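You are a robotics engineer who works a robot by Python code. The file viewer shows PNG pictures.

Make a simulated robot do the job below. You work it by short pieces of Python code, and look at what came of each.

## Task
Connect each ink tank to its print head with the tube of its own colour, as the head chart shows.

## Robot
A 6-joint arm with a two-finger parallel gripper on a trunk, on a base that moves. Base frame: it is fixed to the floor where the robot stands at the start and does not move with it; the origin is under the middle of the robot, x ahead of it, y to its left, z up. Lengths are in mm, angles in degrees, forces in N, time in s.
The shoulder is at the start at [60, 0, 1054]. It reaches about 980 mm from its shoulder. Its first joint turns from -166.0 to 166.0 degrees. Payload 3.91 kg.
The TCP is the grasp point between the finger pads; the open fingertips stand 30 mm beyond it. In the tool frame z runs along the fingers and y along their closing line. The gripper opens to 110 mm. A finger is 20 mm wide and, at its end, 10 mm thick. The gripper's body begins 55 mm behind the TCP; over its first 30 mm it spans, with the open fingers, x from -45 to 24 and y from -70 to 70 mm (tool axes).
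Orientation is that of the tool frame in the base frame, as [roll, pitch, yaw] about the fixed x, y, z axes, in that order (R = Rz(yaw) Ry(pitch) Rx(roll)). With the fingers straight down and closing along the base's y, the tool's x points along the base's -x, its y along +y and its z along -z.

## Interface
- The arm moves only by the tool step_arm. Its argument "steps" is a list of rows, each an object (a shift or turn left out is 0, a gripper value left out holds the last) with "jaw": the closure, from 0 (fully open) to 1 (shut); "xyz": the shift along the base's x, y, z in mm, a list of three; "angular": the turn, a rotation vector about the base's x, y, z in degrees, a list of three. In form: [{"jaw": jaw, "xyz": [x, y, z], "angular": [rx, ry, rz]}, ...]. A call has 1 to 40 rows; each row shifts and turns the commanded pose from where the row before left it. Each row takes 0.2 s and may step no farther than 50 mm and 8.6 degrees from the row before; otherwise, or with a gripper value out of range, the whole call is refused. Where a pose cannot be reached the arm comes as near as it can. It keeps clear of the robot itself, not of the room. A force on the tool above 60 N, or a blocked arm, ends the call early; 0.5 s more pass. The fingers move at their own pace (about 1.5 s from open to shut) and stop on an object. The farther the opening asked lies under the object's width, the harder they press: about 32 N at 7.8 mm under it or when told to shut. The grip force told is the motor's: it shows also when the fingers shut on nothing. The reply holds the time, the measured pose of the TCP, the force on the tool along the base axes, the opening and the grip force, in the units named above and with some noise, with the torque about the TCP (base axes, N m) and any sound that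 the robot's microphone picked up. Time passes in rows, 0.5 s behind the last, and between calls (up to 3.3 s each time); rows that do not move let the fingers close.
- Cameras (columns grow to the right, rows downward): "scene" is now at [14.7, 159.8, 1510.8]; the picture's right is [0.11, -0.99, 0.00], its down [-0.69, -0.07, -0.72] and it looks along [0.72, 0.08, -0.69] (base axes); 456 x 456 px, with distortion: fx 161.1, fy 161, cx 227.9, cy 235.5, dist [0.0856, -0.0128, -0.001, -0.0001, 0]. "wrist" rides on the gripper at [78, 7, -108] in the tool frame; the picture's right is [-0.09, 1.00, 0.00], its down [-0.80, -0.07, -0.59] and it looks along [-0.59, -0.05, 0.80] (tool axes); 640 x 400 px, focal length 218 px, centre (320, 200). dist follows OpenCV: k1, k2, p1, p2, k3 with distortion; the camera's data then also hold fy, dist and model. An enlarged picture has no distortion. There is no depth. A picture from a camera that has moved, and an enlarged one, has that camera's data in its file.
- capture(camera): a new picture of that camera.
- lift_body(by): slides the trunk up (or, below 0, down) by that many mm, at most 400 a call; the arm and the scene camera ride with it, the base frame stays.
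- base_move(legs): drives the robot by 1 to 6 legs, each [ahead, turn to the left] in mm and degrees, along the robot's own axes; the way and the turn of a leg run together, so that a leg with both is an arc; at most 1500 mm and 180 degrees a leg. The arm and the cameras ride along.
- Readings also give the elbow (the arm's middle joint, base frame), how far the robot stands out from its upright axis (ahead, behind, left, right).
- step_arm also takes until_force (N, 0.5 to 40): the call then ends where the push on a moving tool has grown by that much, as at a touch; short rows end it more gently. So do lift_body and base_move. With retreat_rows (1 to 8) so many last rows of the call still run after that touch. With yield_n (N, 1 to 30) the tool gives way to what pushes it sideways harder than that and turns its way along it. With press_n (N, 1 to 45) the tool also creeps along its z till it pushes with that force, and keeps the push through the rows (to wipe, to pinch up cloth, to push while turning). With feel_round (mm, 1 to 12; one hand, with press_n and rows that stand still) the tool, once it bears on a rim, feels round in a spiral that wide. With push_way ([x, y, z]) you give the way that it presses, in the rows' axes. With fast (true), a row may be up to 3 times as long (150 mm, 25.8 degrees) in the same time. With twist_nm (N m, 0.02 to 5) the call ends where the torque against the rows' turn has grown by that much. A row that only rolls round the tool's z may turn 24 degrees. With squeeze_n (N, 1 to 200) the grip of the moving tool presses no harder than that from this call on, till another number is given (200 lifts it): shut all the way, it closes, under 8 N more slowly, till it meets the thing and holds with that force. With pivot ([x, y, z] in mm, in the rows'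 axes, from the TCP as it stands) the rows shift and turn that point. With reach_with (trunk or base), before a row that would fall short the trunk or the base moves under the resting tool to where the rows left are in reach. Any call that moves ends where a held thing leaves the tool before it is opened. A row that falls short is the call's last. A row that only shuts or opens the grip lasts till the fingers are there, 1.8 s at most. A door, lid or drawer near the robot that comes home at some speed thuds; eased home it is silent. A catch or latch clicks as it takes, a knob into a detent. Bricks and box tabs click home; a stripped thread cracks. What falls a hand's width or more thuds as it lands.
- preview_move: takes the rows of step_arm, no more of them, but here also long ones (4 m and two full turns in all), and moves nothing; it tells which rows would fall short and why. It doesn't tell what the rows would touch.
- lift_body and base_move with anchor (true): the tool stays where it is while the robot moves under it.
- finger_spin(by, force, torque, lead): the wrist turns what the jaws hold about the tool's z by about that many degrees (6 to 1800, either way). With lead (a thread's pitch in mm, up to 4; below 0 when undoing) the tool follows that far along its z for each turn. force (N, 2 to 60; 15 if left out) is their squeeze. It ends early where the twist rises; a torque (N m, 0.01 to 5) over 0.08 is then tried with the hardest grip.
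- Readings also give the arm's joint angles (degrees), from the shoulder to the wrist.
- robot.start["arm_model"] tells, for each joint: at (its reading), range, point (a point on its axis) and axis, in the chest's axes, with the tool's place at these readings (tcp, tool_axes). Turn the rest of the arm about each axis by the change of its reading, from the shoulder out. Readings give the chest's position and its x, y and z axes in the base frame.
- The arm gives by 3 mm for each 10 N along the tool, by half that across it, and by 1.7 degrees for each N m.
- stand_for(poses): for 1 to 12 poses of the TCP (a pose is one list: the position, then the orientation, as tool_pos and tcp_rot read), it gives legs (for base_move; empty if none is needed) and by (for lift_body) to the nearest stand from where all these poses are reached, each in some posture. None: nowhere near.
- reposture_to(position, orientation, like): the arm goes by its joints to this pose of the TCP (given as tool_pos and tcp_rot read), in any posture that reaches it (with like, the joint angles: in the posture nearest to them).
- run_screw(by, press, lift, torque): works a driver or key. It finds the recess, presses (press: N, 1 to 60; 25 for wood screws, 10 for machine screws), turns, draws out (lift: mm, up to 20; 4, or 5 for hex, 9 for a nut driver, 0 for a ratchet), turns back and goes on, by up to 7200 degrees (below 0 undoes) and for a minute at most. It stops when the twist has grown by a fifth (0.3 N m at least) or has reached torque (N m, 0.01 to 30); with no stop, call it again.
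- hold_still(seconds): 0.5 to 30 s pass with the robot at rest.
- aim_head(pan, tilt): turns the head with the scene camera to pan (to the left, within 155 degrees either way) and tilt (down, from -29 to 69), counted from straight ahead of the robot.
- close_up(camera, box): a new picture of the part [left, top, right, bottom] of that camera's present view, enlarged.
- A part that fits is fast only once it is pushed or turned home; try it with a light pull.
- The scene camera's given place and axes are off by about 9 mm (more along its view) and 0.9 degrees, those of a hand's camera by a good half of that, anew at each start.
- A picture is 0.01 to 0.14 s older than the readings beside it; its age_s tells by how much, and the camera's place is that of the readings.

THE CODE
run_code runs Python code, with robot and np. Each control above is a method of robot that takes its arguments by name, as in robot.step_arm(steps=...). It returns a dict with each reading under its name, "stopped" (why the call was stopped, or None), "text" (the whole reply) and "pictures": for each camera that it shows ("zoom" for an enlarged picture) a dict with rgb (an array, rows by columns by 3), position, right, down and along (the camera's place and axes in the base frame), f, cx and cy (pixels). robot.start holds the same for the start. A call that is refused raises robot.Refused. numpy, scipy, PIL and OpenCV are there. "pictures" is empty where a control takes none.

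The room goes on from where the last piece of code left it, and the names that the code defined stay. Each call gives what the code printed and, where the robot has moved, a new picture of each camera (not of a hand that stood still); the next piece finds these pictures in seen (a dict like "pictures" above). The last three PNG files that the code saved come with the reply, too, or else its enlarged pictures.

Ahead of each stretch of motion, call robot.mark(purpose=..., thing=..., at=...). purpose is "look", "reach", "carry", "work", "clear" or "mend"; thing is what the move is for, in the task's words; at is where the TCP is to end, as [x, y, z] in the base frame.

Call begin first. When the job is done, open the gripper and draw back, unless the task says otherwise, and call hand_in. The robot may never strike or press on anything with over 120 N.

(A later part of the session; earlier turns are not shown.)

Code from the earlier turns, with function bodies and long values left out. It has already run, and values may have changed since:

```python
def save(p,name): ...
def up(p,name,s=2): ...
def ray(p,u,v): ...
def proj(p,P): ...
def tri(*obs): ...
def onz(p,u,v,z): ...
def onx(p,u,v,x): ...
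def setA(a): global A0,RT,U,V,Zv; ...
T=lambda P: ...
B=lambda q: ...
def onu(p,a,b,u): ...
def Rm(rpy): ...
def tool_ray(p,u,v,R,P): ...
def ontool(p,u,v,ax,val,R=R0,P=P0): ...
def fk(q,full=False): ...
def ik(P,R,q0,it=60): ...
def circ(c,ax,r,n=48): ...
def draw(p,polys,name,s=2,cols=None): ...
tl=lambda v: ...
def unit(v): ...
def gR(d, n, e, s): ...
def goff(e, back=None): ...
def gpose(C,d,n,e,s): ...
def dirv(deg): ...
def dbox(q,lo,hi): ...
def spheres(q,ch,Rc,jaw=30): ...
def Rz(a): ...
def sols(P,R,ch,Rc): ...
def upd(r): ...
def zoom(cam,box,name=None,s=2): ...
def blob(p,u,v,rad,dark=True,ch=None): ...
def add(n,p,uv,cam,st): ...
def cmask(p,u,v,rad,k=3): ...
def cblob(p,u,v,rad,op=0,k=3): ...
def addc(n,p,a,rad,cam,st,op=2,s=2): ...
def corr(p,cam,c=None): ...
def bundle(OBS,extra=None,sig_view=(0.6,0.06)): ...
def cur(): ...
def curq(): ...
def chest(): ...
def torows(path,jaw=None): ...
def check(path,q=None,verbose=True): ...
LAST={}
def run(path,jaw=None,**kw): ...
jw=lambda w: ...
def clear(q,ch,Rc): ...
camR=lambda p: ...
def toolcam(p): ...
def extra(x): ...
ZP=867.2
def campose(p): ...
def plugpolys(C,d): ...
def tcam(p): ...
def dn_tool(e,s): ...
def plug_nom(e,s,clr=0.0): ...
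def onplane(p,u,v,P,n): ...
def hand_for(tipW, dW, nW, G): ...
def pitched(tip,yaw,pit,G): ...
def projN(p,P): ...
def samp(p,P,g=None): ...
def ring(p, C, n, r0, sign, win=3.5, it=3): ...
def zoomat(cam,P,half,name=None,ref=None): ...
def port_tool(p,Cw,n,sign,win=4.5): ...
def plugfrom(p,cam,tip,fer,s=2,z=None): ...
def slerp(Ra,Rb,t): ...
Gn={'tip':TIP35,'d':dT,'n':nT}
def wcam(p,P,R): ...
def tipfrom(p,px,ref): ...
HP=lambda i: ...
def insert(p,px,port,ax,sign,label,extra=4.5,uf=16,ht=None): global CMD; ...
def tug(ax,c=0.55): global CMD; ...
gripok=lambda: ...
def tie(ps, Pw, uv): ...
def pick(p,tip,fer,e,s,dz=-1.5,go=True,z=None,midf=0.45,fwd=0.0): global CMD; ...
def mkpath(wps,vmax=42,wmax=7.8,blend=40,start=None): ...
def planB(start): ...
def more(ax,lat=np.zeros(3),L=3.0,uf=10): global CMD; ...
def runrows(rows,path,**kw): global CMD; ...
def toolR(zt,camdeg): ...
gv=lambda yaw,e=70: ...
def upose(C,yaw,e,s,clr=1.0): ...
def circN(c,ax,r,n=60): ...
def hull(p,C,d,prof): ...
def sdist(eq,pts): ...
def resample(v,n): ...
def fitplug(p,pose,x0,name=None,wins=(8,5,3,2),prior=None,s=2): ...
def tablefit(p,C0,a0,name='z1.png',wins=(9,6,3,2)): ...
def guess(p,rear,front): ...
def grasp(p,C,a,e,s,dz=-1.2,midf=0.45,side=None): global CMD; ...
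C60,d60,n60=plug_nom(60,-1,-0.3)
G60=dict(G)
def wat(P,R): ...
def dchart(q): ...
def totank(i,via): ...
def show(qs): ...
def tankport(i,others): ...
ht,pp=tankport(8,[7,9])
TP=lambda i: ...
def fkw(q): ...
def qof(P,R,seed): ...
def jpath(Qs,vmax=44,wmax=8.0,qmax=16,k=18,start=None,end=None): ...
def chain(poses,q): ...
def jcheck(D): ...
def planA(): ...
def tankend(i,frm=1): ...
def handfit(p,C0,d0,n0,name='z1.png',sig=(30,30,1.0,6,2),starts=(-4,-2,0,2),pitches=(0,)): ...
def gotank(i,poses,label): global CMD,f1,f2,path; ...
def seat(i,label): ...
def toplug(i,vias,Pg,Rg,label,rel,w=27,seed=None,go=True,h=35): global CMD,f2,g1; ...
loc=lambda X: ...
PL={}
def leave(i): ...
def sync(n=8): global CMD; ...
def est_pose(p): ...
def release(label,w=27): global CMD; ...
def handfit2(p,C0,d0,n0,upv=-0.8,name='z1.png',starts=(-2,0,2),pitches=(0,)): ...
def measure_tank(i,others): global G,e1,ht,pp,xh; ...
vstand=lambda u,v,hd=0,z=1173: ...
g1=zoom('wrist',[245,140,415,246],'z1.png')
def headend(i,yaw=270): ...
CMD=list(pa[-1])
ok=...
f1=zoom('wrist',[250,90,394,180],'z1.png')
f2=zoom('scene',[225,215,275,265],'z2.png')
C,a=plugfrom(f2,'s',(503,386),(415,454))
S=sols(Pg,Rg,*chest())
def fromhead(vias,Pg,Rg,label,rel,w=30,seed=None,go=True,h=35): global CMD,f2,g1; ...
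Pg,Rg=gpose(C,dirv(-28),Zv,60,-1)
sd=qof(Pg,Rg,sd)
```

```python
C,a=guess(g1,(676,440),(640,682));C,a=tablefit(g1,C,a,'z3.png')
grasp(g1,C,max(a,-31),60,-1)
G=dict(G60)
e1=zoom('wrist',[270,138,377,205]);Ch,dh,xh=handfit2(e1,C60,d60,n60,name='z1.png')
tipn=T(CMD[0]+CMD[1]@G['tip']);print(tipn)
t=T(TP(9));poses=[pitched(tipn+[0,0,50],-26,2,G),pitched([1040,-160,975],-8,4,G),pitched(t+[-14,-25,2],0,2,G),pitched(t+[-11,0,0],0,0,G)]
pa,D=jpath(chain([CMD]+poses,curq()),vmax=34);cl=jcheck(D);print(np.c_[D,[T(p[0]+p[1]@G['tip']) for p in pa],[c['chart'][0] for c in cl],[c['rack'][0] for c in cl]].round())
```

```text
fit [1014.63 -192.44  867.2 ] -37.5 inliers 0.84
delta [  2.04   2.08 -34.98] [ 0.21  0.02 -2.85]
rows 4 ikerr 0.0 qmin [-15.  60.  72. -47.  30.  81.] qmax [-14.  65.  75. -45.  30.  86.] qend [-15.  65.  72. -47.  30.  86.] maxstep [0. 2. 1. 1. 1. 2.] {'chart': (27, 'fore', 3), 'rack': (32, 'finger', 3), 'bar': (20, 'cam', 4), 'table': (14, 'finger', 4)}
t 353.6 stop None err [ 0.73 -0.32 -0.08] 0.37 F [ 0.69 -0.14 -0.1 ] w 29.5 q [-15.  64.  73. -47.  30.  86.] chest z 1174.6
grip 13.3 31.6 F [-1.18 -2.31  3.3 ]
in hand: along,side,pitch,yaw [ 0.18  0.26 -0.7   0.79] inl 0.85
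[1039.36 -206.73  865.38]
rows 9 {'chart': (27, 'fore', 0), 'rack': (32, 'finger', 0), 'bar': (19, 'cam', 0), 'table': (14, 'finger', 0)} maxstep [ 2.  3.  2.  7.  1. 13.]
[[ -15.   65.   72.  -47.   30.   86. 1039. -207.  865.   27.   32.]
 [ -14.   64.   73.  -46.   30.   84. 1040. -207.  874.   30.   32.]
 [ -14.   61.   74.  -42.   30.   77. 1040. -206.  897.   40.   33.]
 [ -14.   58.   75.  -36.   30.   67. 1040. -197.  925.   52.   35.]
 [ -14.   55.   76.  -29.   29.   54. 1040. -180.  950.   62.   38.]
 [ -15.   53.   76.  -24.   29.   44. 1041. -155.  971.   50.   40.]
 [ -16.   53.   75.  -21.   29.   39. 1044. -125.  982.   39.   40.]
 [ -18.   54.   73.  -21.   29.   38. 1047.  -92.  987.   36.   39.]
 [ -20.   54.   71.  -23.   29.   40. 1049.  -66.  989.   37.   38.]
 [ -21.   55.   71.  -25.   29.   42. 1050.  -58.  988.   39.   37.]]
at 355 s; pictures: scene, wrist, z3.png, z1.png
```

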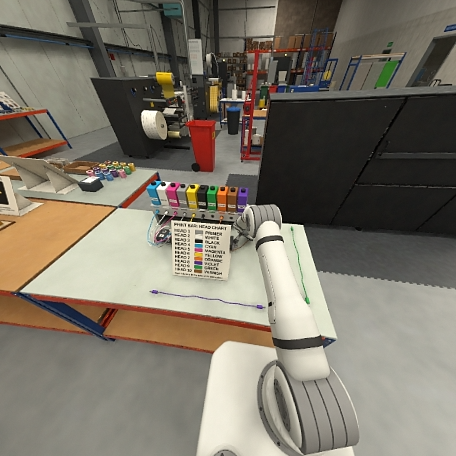

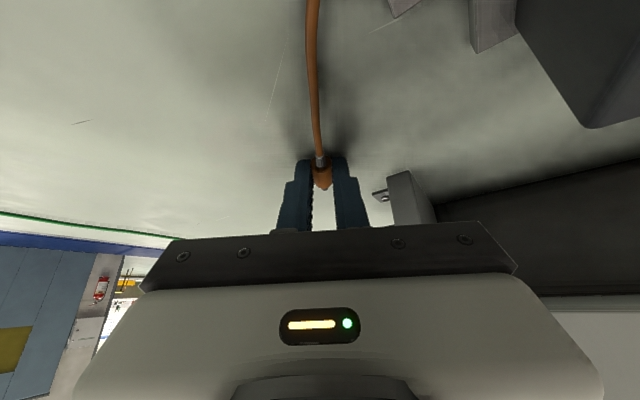

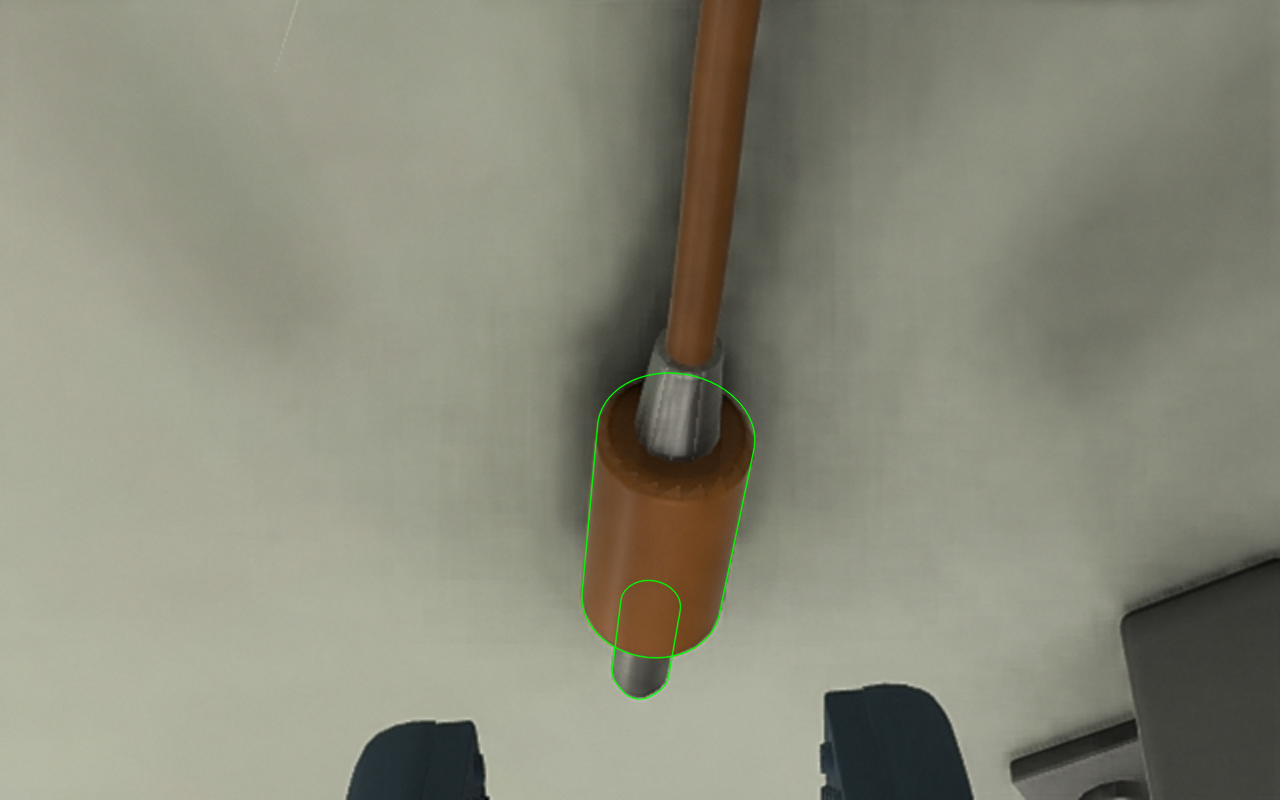

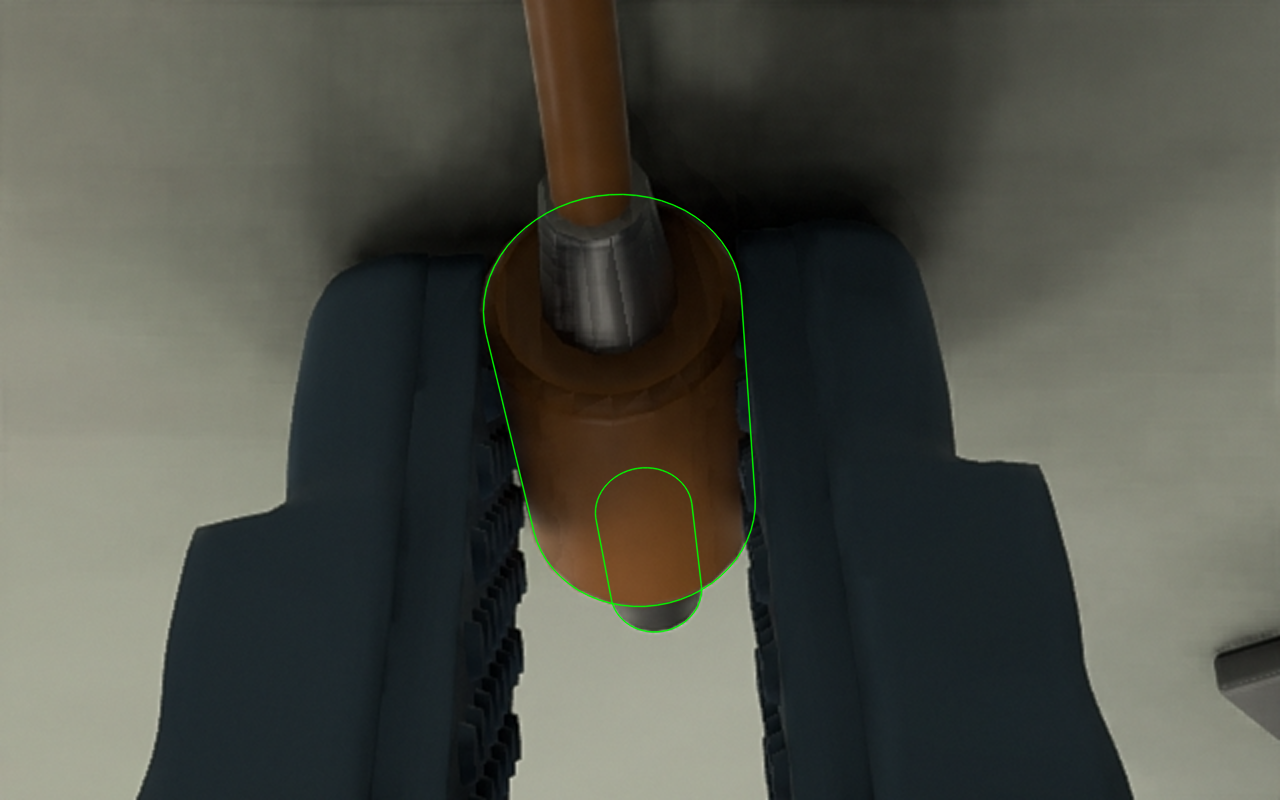

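```python
gotank(9,poses,'brown varnish tube plug to varnish tank')
print(gripok());measure_tank(9,[10,9])
up(pp,'z3.png',2)
```

```text
rows 8 {'chart': (27, 'fore', 0), 'rack': (32, 'finger', 0), 'bar': (19, 'cam', 0), 'table': (14, 'finger', 0)} maxstep [ 3.  3.  2.  7.  1. 13.]
t 356.6 stop None err [1.23 1.19 0.13] 0.21 F [ 0.12  0.59 -0.3 ] w 13.3 q [-21.  55.  70. -24.  28.  42.] chest z 1174.5
True
10 [1061.56  -58.54  988.73] r 11.32 share 1.0 0.04
9 [1061.63  -58.58  988.58] r 11.32 share 0.35 0.04
in hand: along,side,pitch,yaw [ 0.1   0.26 -0.36  0.76] inl 0.82
shift [11.9  -1.89  0.25] axis [ 1.  0. -0.]
at 357 s; pictures: scene, wrist, z2.png, z1.png, z3.png
```

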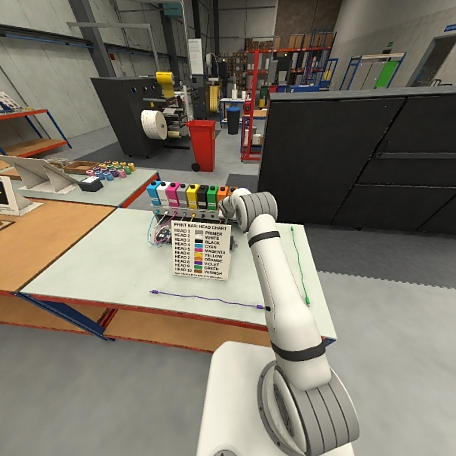

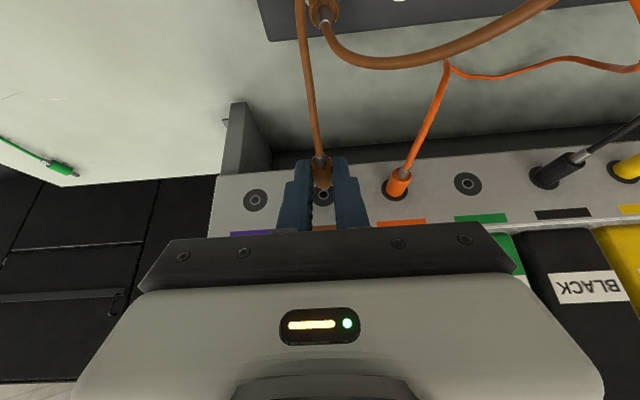

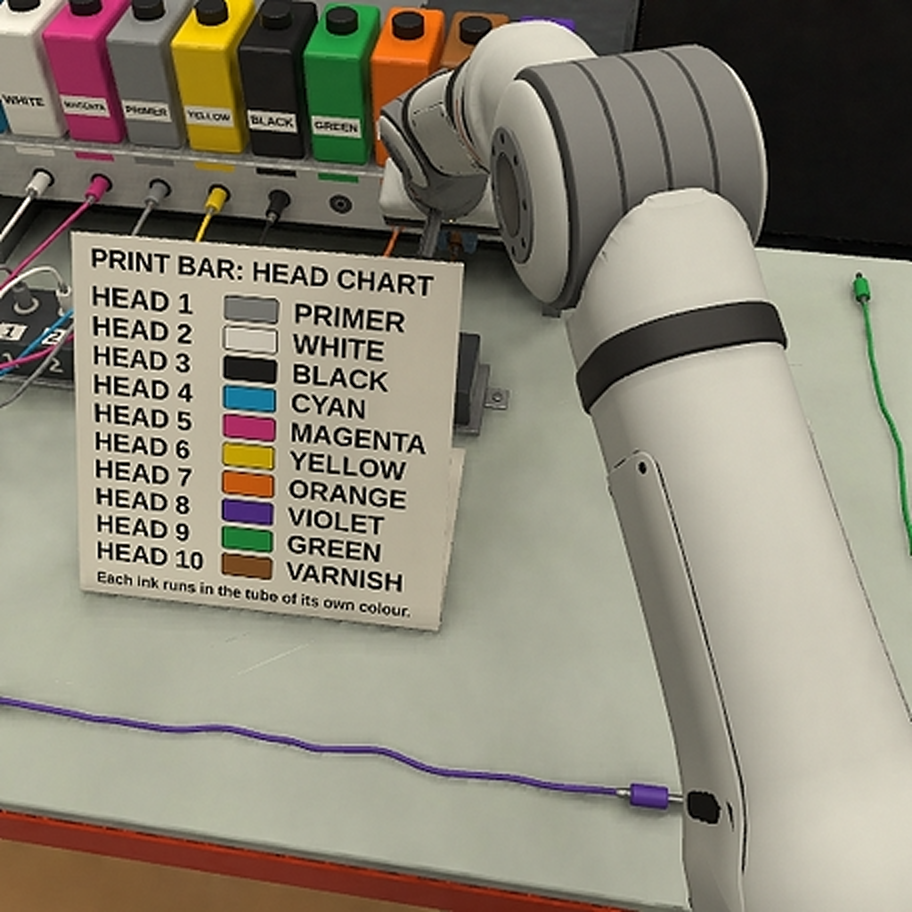

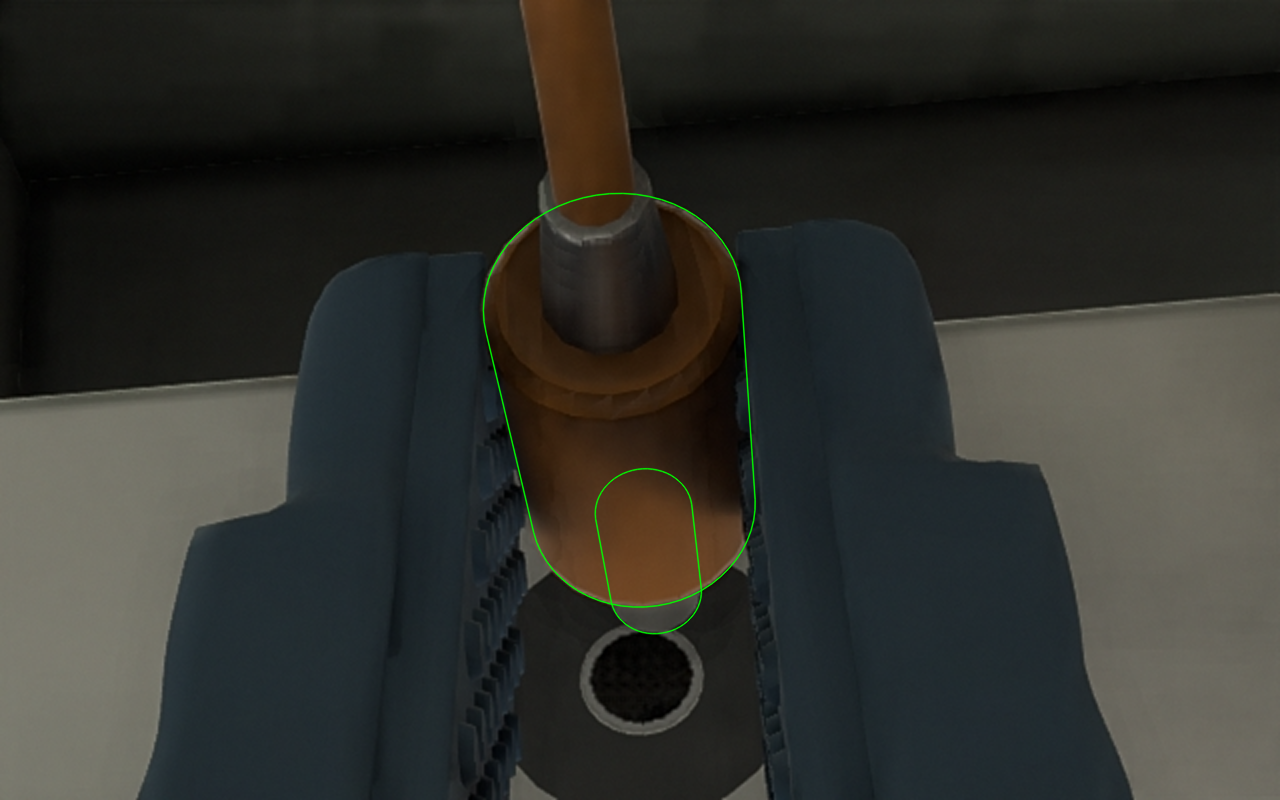

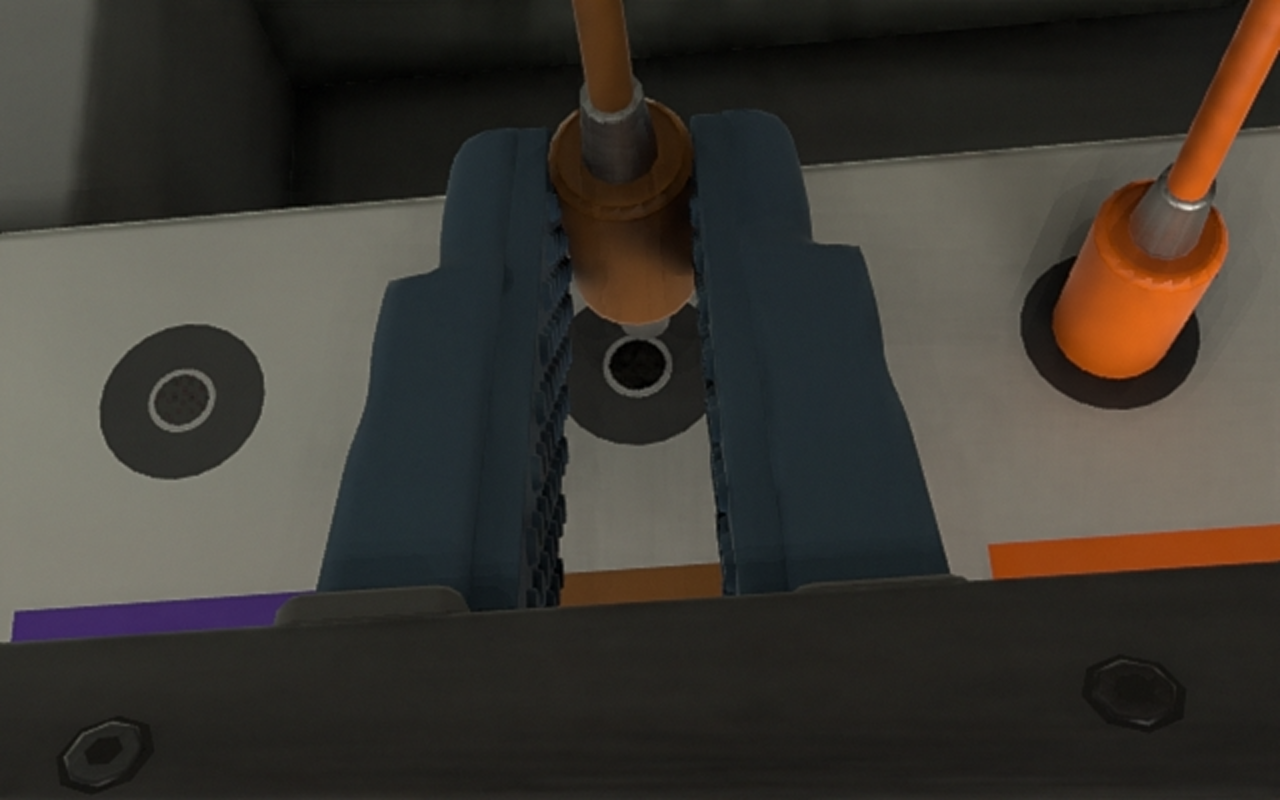

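```python
sync()
w1=zoom('wrist',[290,0,580,181],'z1.png')
pc=corr(wcam(w1,*CMD),'w');print(T(pc['position']),pc['f'],w1['rgb'].shape)
```

```text
sync [ 1.31  0.42 -0.04] sd [0.1 0.3 0.1] 0.31
[ 885.43  -51.72 1068.77] 480.6 (400, 640, 3)
at 357 s; pictures: z1.png
```

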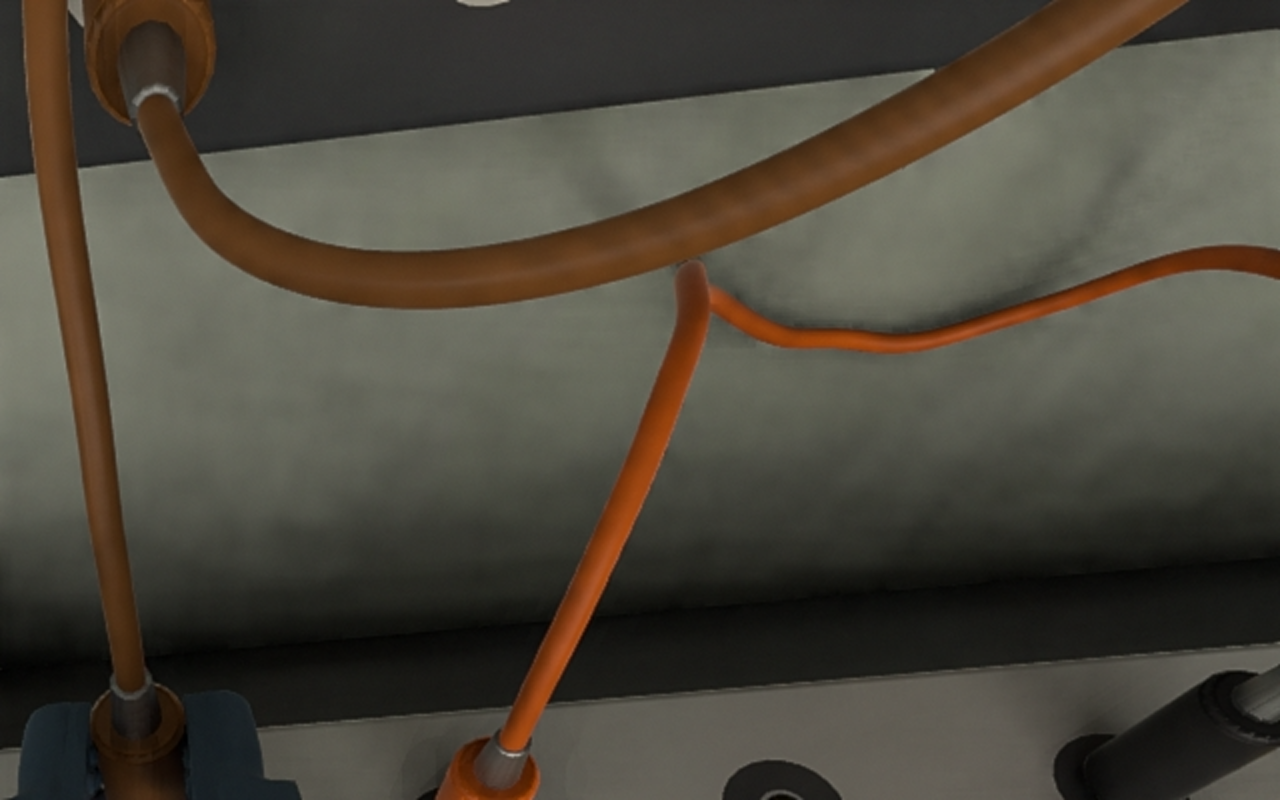

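```python
def at_w(x,y,w,D):
    o,d_=ray(pc,x/2,y/2);z=D*pc['f']*2/w;return o+d_*z/(d_@pc['along'])
o,d_=ray(pc,157/2,100/2);X=o+d_*((950.5-o[2])/d_[2]);zz=(X-o)@pc['along'];Dt=43*zz/(2*pc['f']);print(T(X),Dt)
for x,y,w in [(157,100,43),(215,215,50),(420,280,58),(690,228,64),(900,128,65),(1100,15,64),(45,20,45),(90,350,38),(125,660,32)]:print(T(at_w(x,y,w,Dt)).round())
```

```text
[948.05 -48.42 950.5 ] 4.642518433702296
[948. -48. 950.]
[944. -44. 977.]
[939. -29. 995.]
[ 934.  -12. 1000.]
[932.   3. 995.]
[930.  19. 987.]
[941. -59. 948.]
[968. -58. 963.]
[1001.  -58.  984.]
at 357 s; pictures: none, as the robot has not moved
```

```python
ok=seat(9,'brown varnish tube plug into varnish tank');print(ok)
e1=zoom('wrist',[270,138,377,205],'z1.png')
f2=zoom('scene',[140,255,280,395],'z2.png')
```

```text
lateral [-0.   -1.83  0.26] gap 11.9 axis [ 1.    0.01 -0.  ]
stop None ['heard: snap'] F [-10.57  -0.3    1.  ] tq [-0.02, 0.2, -0.05]
tug 5.7 F [2.24 0.46 1.7 ] []
True
at 360 s; pictures: scene, wrist, z1.png, z2.png
```

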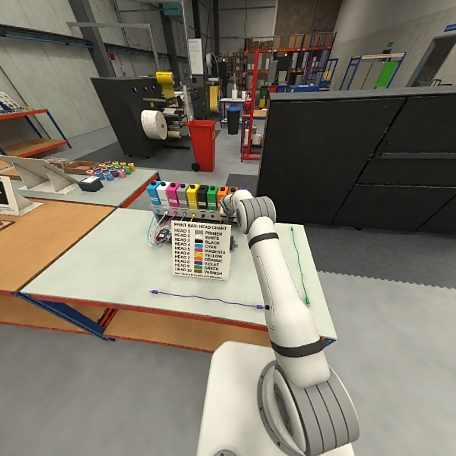

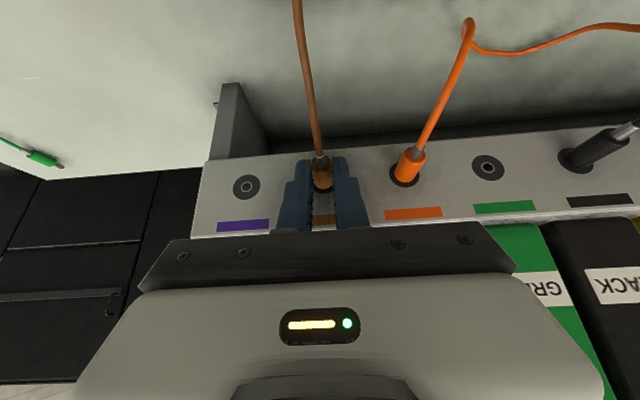

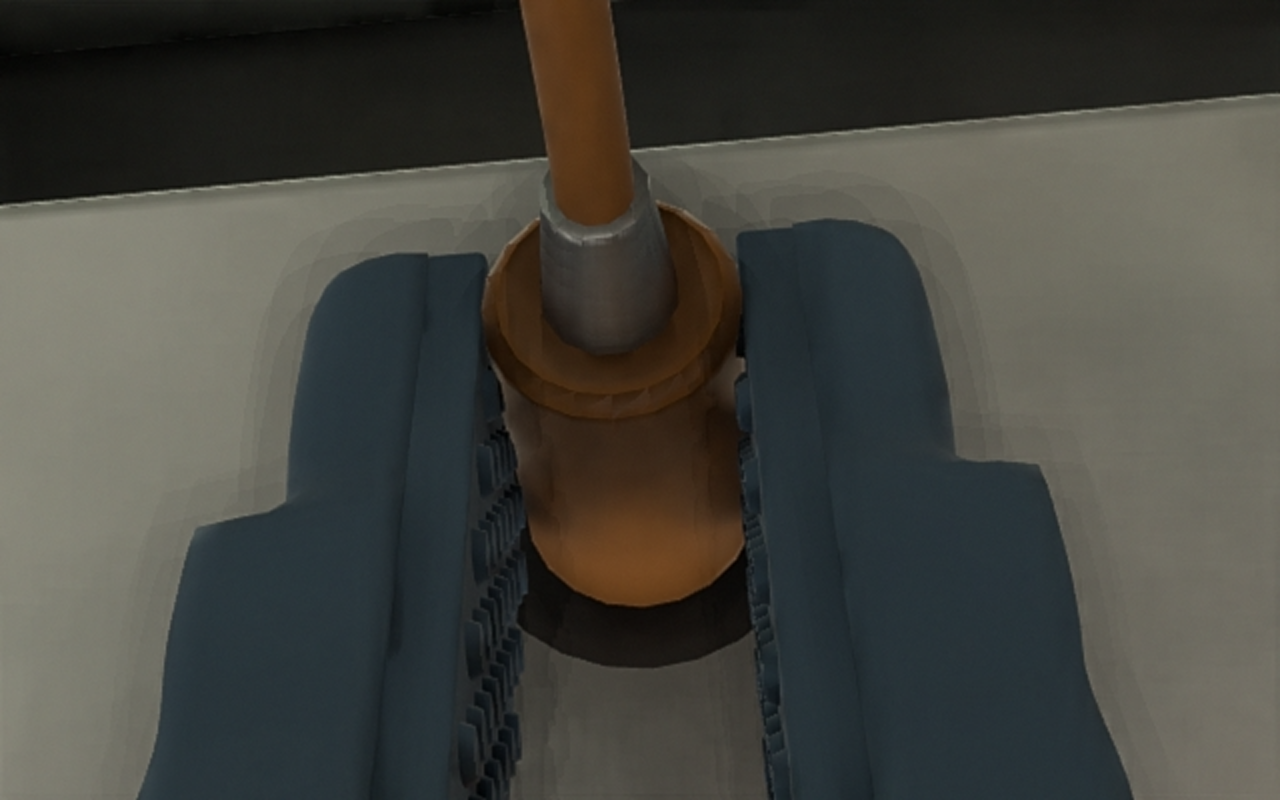

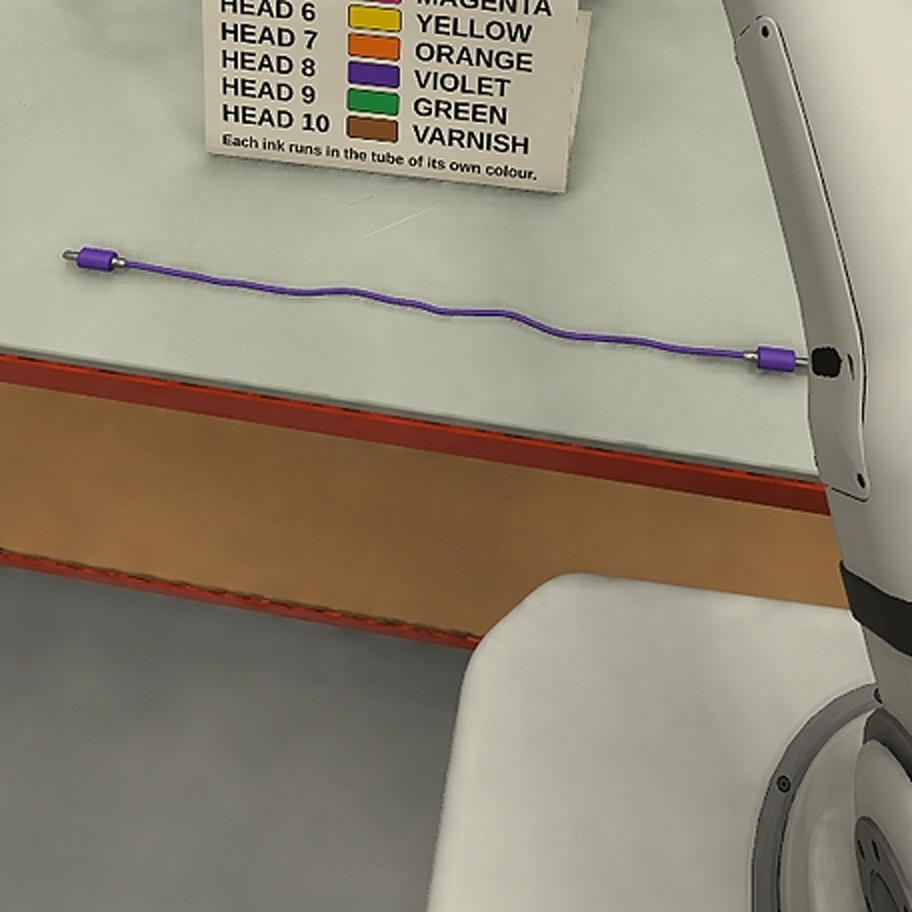

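```python
def leaveR(i):
    t=T(TP(i));return [pitched(t+[2,0,32],0,3,G60),pitched(t+[-2,-70,62],0,12,G60)]
def fromtank(out,vias,Pg,Rg,label,rel,w=30,seed=None,go=True,h=35,box=[240,70,400,170]):
    global CMD,g1,f2
    def plan():
        Qs=chain([CMD]+out,curq())
        for v in vias: Qs.append(np.array(v,float) if not isinstance(v,tuple) else qof(v[0],v[1],Qs[-1]))
        Qs+=chain([(Pg+[0,0,h+50],Rg),(Pg+[0,0,h],Rg)],seed);return jpath(Qs)
    pa,D=plan();cl=jcheck(D);print('q end',D[-1].round(),'at grasp',qof(Pg,Rg,D[-1]).round())
    if not go:print(np.c_[D,[T(p[0]) for p in pa],[c['chart'][0] for c in cl],[c['rack'][0] for c in cl]].round());print(robot.preview_move(steps=torows(pa+[(Pg,Rg)])[:40])['text']);return
    assert min(c['chart'][0] for c in cl)>20 and 'every row' in robot.preview_move(steps=torows(pa+[(Pg,Rg)])[:40])['text']
    release(rel,w);pa,D=plan();pa[0]=tuple(CMD);robot.mark(purpose='reach',thing=label,at=Pg.tolist());r=run(pa);CMD=list(pa[-1]);sync()
    g1=zoom('wrist',box,'z1.png');f2=zoom('scene',[140,185,320,365],'z2.png')
C,a=PL['violetR'][0],-90;Pg,Rg=gpose(C,dirv(a),Zv,35,1);sd=np.array([-42,55,127,-51,54,1.])
fromtank(leaveR(9),[[-10,40,95,-28,48,22]],Pg,Rg,'','',seed=sd,go=False)
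```

```text
rows 22 {'chart': (41, 'cam', 2), 'rack': (11, 'finger', 0), 'bar': (105, 'finger', 0), 'table': (46, 'finger', 22)} maxstep [3. 4. 7. 5. 7. 7.]
q end [-39.  49. 129. -48.  56.  -2.] at grasp [-39.  55. 127. -50.  54.   1.]
[[ -20.   58.   64.  -21.   32.   37. 1032.  -59. 1013.   61.   11.]
 [ -20.   57.   63.  -20.   33.   36. 1029.  -59. 1024.   52.   15.]
 [ -19.   55.   63.  -15.   39.   31. 1024.  -73. 1049.   41.   25.]
 [ -16.   54.   61.  -10.   46.   25. 1022. -105. 1069.   49.   24.]
 [ -14.   52.   63.   -9.   50.   20. 1009. -140. 1074.   58.   32.]
 [ -13.   49.   69.  -13.   50.   20.  983. -170. 1062.   58.   55.]
 [ -12.   47.   77.  -17.   49.   21.  952. -199. 1050.   68.   84.]
 [ -11.   44.   84.  -21.   49.   21.  920. -227. 1041.   82.  119.]
 [ -11.   42.   90.  -25.   48.   22.  886. -252. 1032.   88.  156.]
 [ -11.   40.   96.  -28.   48.   21.  855. -260. 1023.   86.  182.]
 [ -13.   40.   99.  -30.   49.   19.  826. -251. 1010.   65.  202.]
 [ -16.   40.  103.  -32.   51.   16.  798. -239.  998.   48.  219.]
 [ -19.   40.  106.  -33.   52.   13.  769. -230.  987.   41.  240.]
 [ -21.   40.  109.  -35.   53.   11.  741. -224.  979.   43.  264.]
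 [ -24.   40.  112.  -36.   54.    8.  714. -220.  973.   49.  290.]
 [ -26.   41.  115.  -38.   55.    6.  687. -219.  969.   60.  311.]
 [ -29.   41.  119.  -40.   56.    3.  661. -219.  966.   70.  334.]
 [ -31.   41.  122.  -41.   57.    1.  636. -221.  965.   84.  358.]
 [ -34.   41.  125.  -43.   58.   -2.  612. -225.  965.  101.  382.]
 [ -37.   41.  128.  -44.   59.   -4.  590. -231.  968.  121.  407.]
 [ -38.   43.  130.  -46.   59.   -5.  576. -235.  959.  125.  423.]
 [ -39.   47.  129.  -48.   57.   -3.  572. -237.  934.  117.  428.]
 [ -39.   49.  129.  -48.   56.   -2.  571. -237.  921.  112.  429.]]
every row is in reach
at 360 s; pictures: scene, wrist
```

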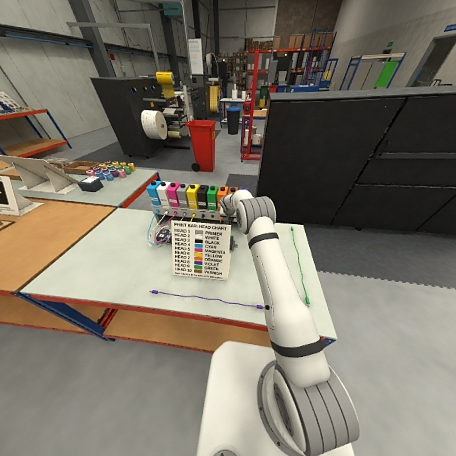

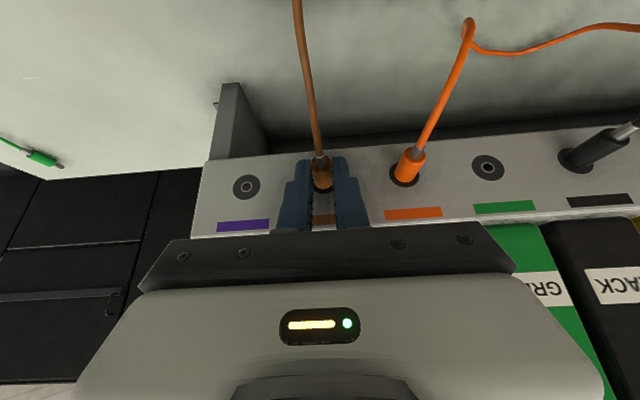

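```python
fromtank(leaveR(9),[[-8,40,97,-28,48,22]],Pg,Rg,'violet tube plug','brown varnish tube plug',seed=sd,w=28,box=[245,140,415,246])
```

```text
rows 23 {'chart': (41, 'cam', 2), 'rack': (11, 'finger', 0), 'bar': (105, 'finger', 0), 'table': (46, 'finger', 23)} maxstep [3. 4. 7. 5. 7. 7.]
q end [-39.  49. 129. -48.  56.  -2.] at grasp [-39.  55. 127. -50.  54.   1.]
sync [-1.47 -0.18 -0.44] sd [0.4 0.  0.3] 0.19
t 365.7 stop None err [ 1.12 -0.43  0.71] 0.7 F [ 0.19 -0.55 -0.5 ] w 28.4 q [-39.  49. 129. -49.  57.  -1.] chest z 1173.2
sync [0.52 0.24 0.72] sd [0.3 0.2 0. ] 0.61
at 366 s; pictures: scene, wrist, z1.png, z2.png
```

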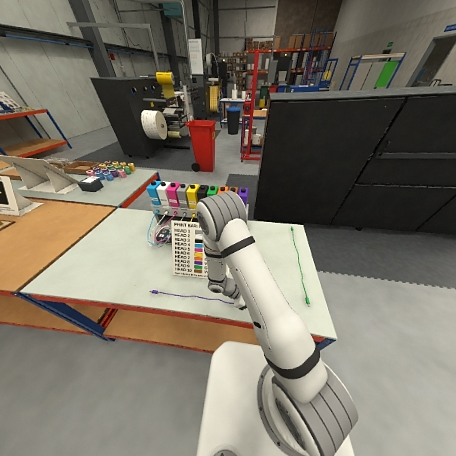

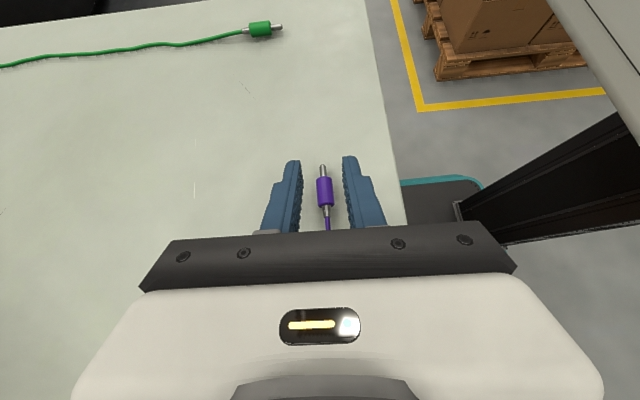

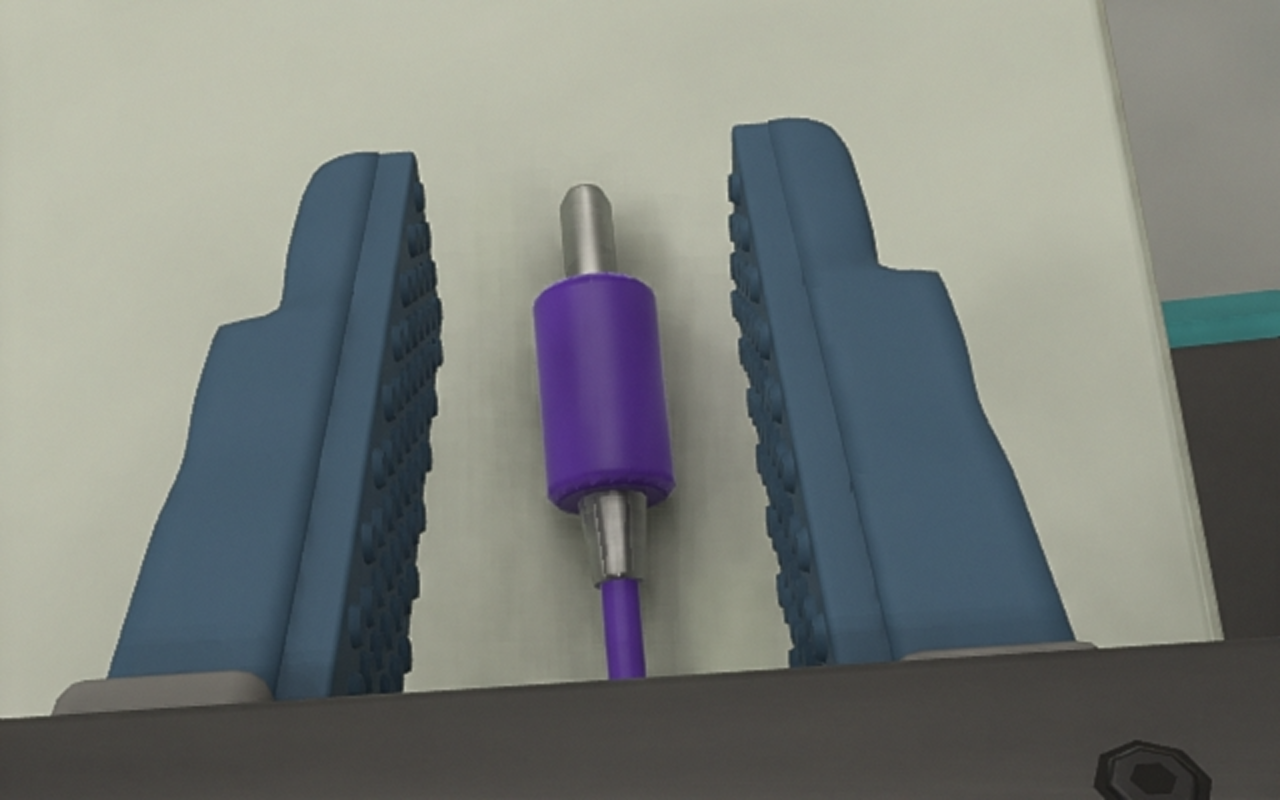

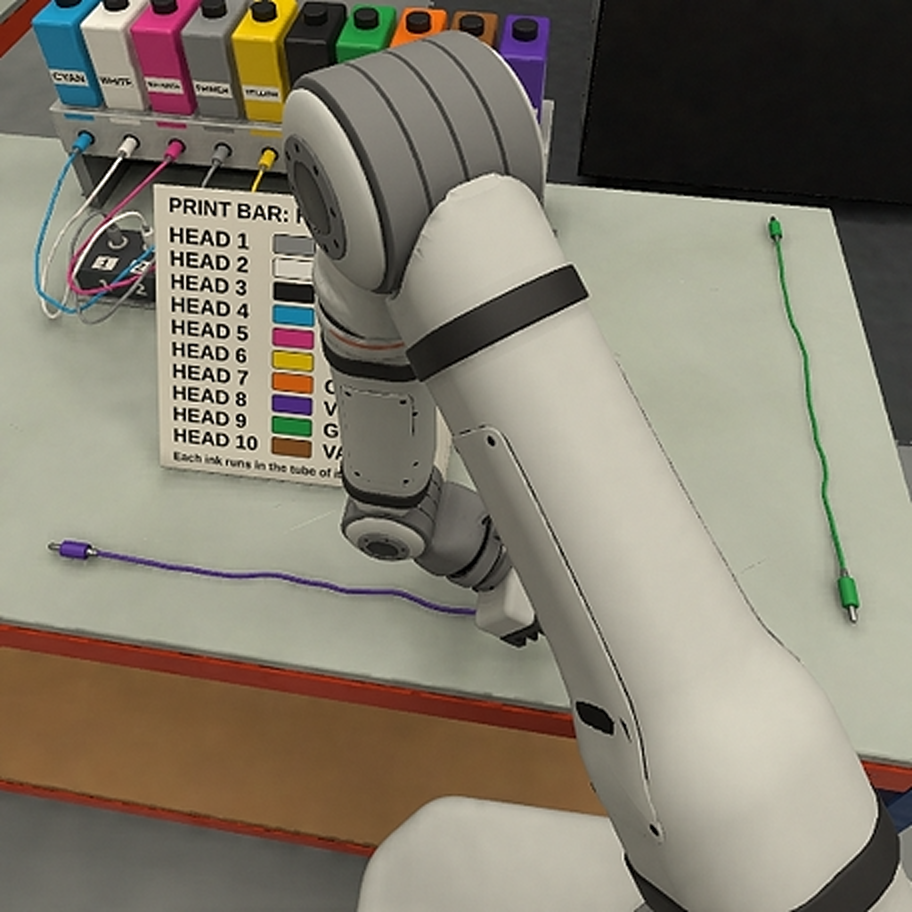

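```python
C,a=plugfrom(wcam(g1,*CMD),'w',(585,186),(619,582));C,a=tablefit(g1,C,a,'z3.png')
grasp(g1,C,a,35,1,dz=-1.4)
G=dict(Gn)
f1=zoom('wrist',[250,90,394,180],'z1.png')
tipn=T(CMD[0]+CMD[1]@G['tip']);print(tipn)
def tract(pa,L):
    L=np.array(L,float);out=[]
    X=np.array([T(p[0]+p[1]@G['tip']) for p in pa])
    for a_,b_ in zip(X[:-1],X[1:]):
        for t_ in np.linspace(0,1,8):
            x=a_+(b_-a_)*t_;h=x[2]-ZP;Lm=540-90*min(1,h/200);rc=np.sqrt(max(Lm**2-h**2,1));dd=x[:2]-L;n=np.linalg.norm(dd)
            if n>rc:L=L+dd*(1-rc/n)
        out.append(L.copy())
    return np.vstack([out[:1],out])
poses=[pitched(tipn+[0,-25,35],-90,4,G),pitched([620,-480,1020],-85,25,G),pitched([720,-590,1170],-80,42,G),pitched([790,-590,1225],-80,50,G)]
pa,D=jpath(chain([CMD]+poses,curq()),vmax=30);cl=jcheck(D);print(np.c_[D,[T(p[0]+p[1]@G['tip']) for p in pa],[c['chart'][0] for c in cl],tract(pa,[571,253])].round())
```

```text
plug [ 571.72 -258.93  867.2 ] dir -88.9 len 50.4
fit [ 571.76 -258.16  867.2 ] -88.7 inliers 0.9
delta [ -0.39   0.13 -37.11] [0.27 0.53 1.5 ]
rows 4 ikerr 0.0 qmin [-39.  49. 127. -51.  54.  -1.] qmax [-39.  55. 129. -48.  57.   2.] qend [-39.  55. 127. -51.  54.   2.] maxstep [0. 2. 1. 1. 1. 1.] {'chart': (98, 'body', 4), 'rack': (429, 'body', 0), 'bar': (274, 'body', 3), 'table': (10, 'finger', 4)}
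t 366.7 stop None err [ 1.39 -0.37  0.4 ] 0.4 F [-0.39  0.59  3.4 ] w 28.4 q [-39.  54. 127. -51.  54.   1.] chest z 1173.2
grip 13.1 32.3 F [2.18 0.68 5.  ]
[ 572.3  -286.83  864.74]
rows 22 {'chart': (98, 'body', 0), 'rack': (400, 'body', 5), 'bar': (274, 'body', 0), 'table': (10, 'finger', 0)} maxstep [ 6.  5.  8.  6.  6. 10.]
[[ -39.   55.  127.  -51.   54.    2.  572. -287.  865.   98.  571.  247.]
 [ -38.   53.  128.  -52.   54.    1.  573. -291.  871.  103.  571.  247.]
 [ -36.   49.  131.  -53.   52.   -0.  574. -304.  889.  121.  571.  226.]
 [ -31.   44.  133.  -54.   50.   -4.  580. -320.  906.  138.  571.  201.]
 [ -26.   39.  135.  -55.   48.  -11.  592. -338.  920.  148.  572.  175.]
 [ -21.   35.  136.  -55.   46.  -17.  603. -358.  934.  165.  574.  146.]
 [ -15.   31.  137.  -56.   44.  -23.  612. -379.  949.  187.  576.  116.]
 [ -10.   27.  138.  -56.   42.  -29.  618. -402.  964.  212.  578.   84.]
 [  -5.   23.  138.  -57.   40.  -35.  621. -424.  980.  241.  581.   50.]
 [  -0.   19.  139.  -58.   38.  -40.  622. -447.  996.  272.  584.   15.]
 [   4.   15.  140.  -58.   36.  -46.  623. -470. 1013.  301.  587.  -20.]
 [   8.   14.  138.  -55.   37.  -54.  630. -491. 1030.  318.  590.  -55.]
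 [  10.   13.  133.  -49.   39.  -62.  644. -507. 1046.  329.  593.  -87.]
 [  13.   13.  129.  -43.   42.  -72.  658. -524. 1064.  345.  598. -122.]
 [  16.   13.  124.  -37.   45.  -82.  671. -540. 1083.  367.  603. -151.]
 [  19.   13.  119.  -31.   48.  -91.  683. -554. 1103.  389.  608. -178.]
 [  22.   13.  114.  -25.   50. -101.  695. -567. 1124.  410.  614. -207.]
 [  25.   13.  109.  -19.   53. -110.  708. -579. 1146.  433.  621. -237.]
 [  27.   14.  104.  -13.   56. -118.  722. -588. 1168.  451.  630. -267.]
 [  27.   16.   97.  -10.   61. -121.  743. -593. 1187.  463.  638. -294.]
 [  27.   19.   90.   -7.   67. -123.  766. -593. 1205.  472.  648. -319.]
 [  27.   21.   83.   -5.   72. -124.  784. -591. 1220.  479.  658. -341.]
 [  27.   22.   81.   -4.   74. -125.  790. -590. 1225.  482.  663. -349.]]
at 368 s; pictures: scene, wrist, z3.png, z1.png
```

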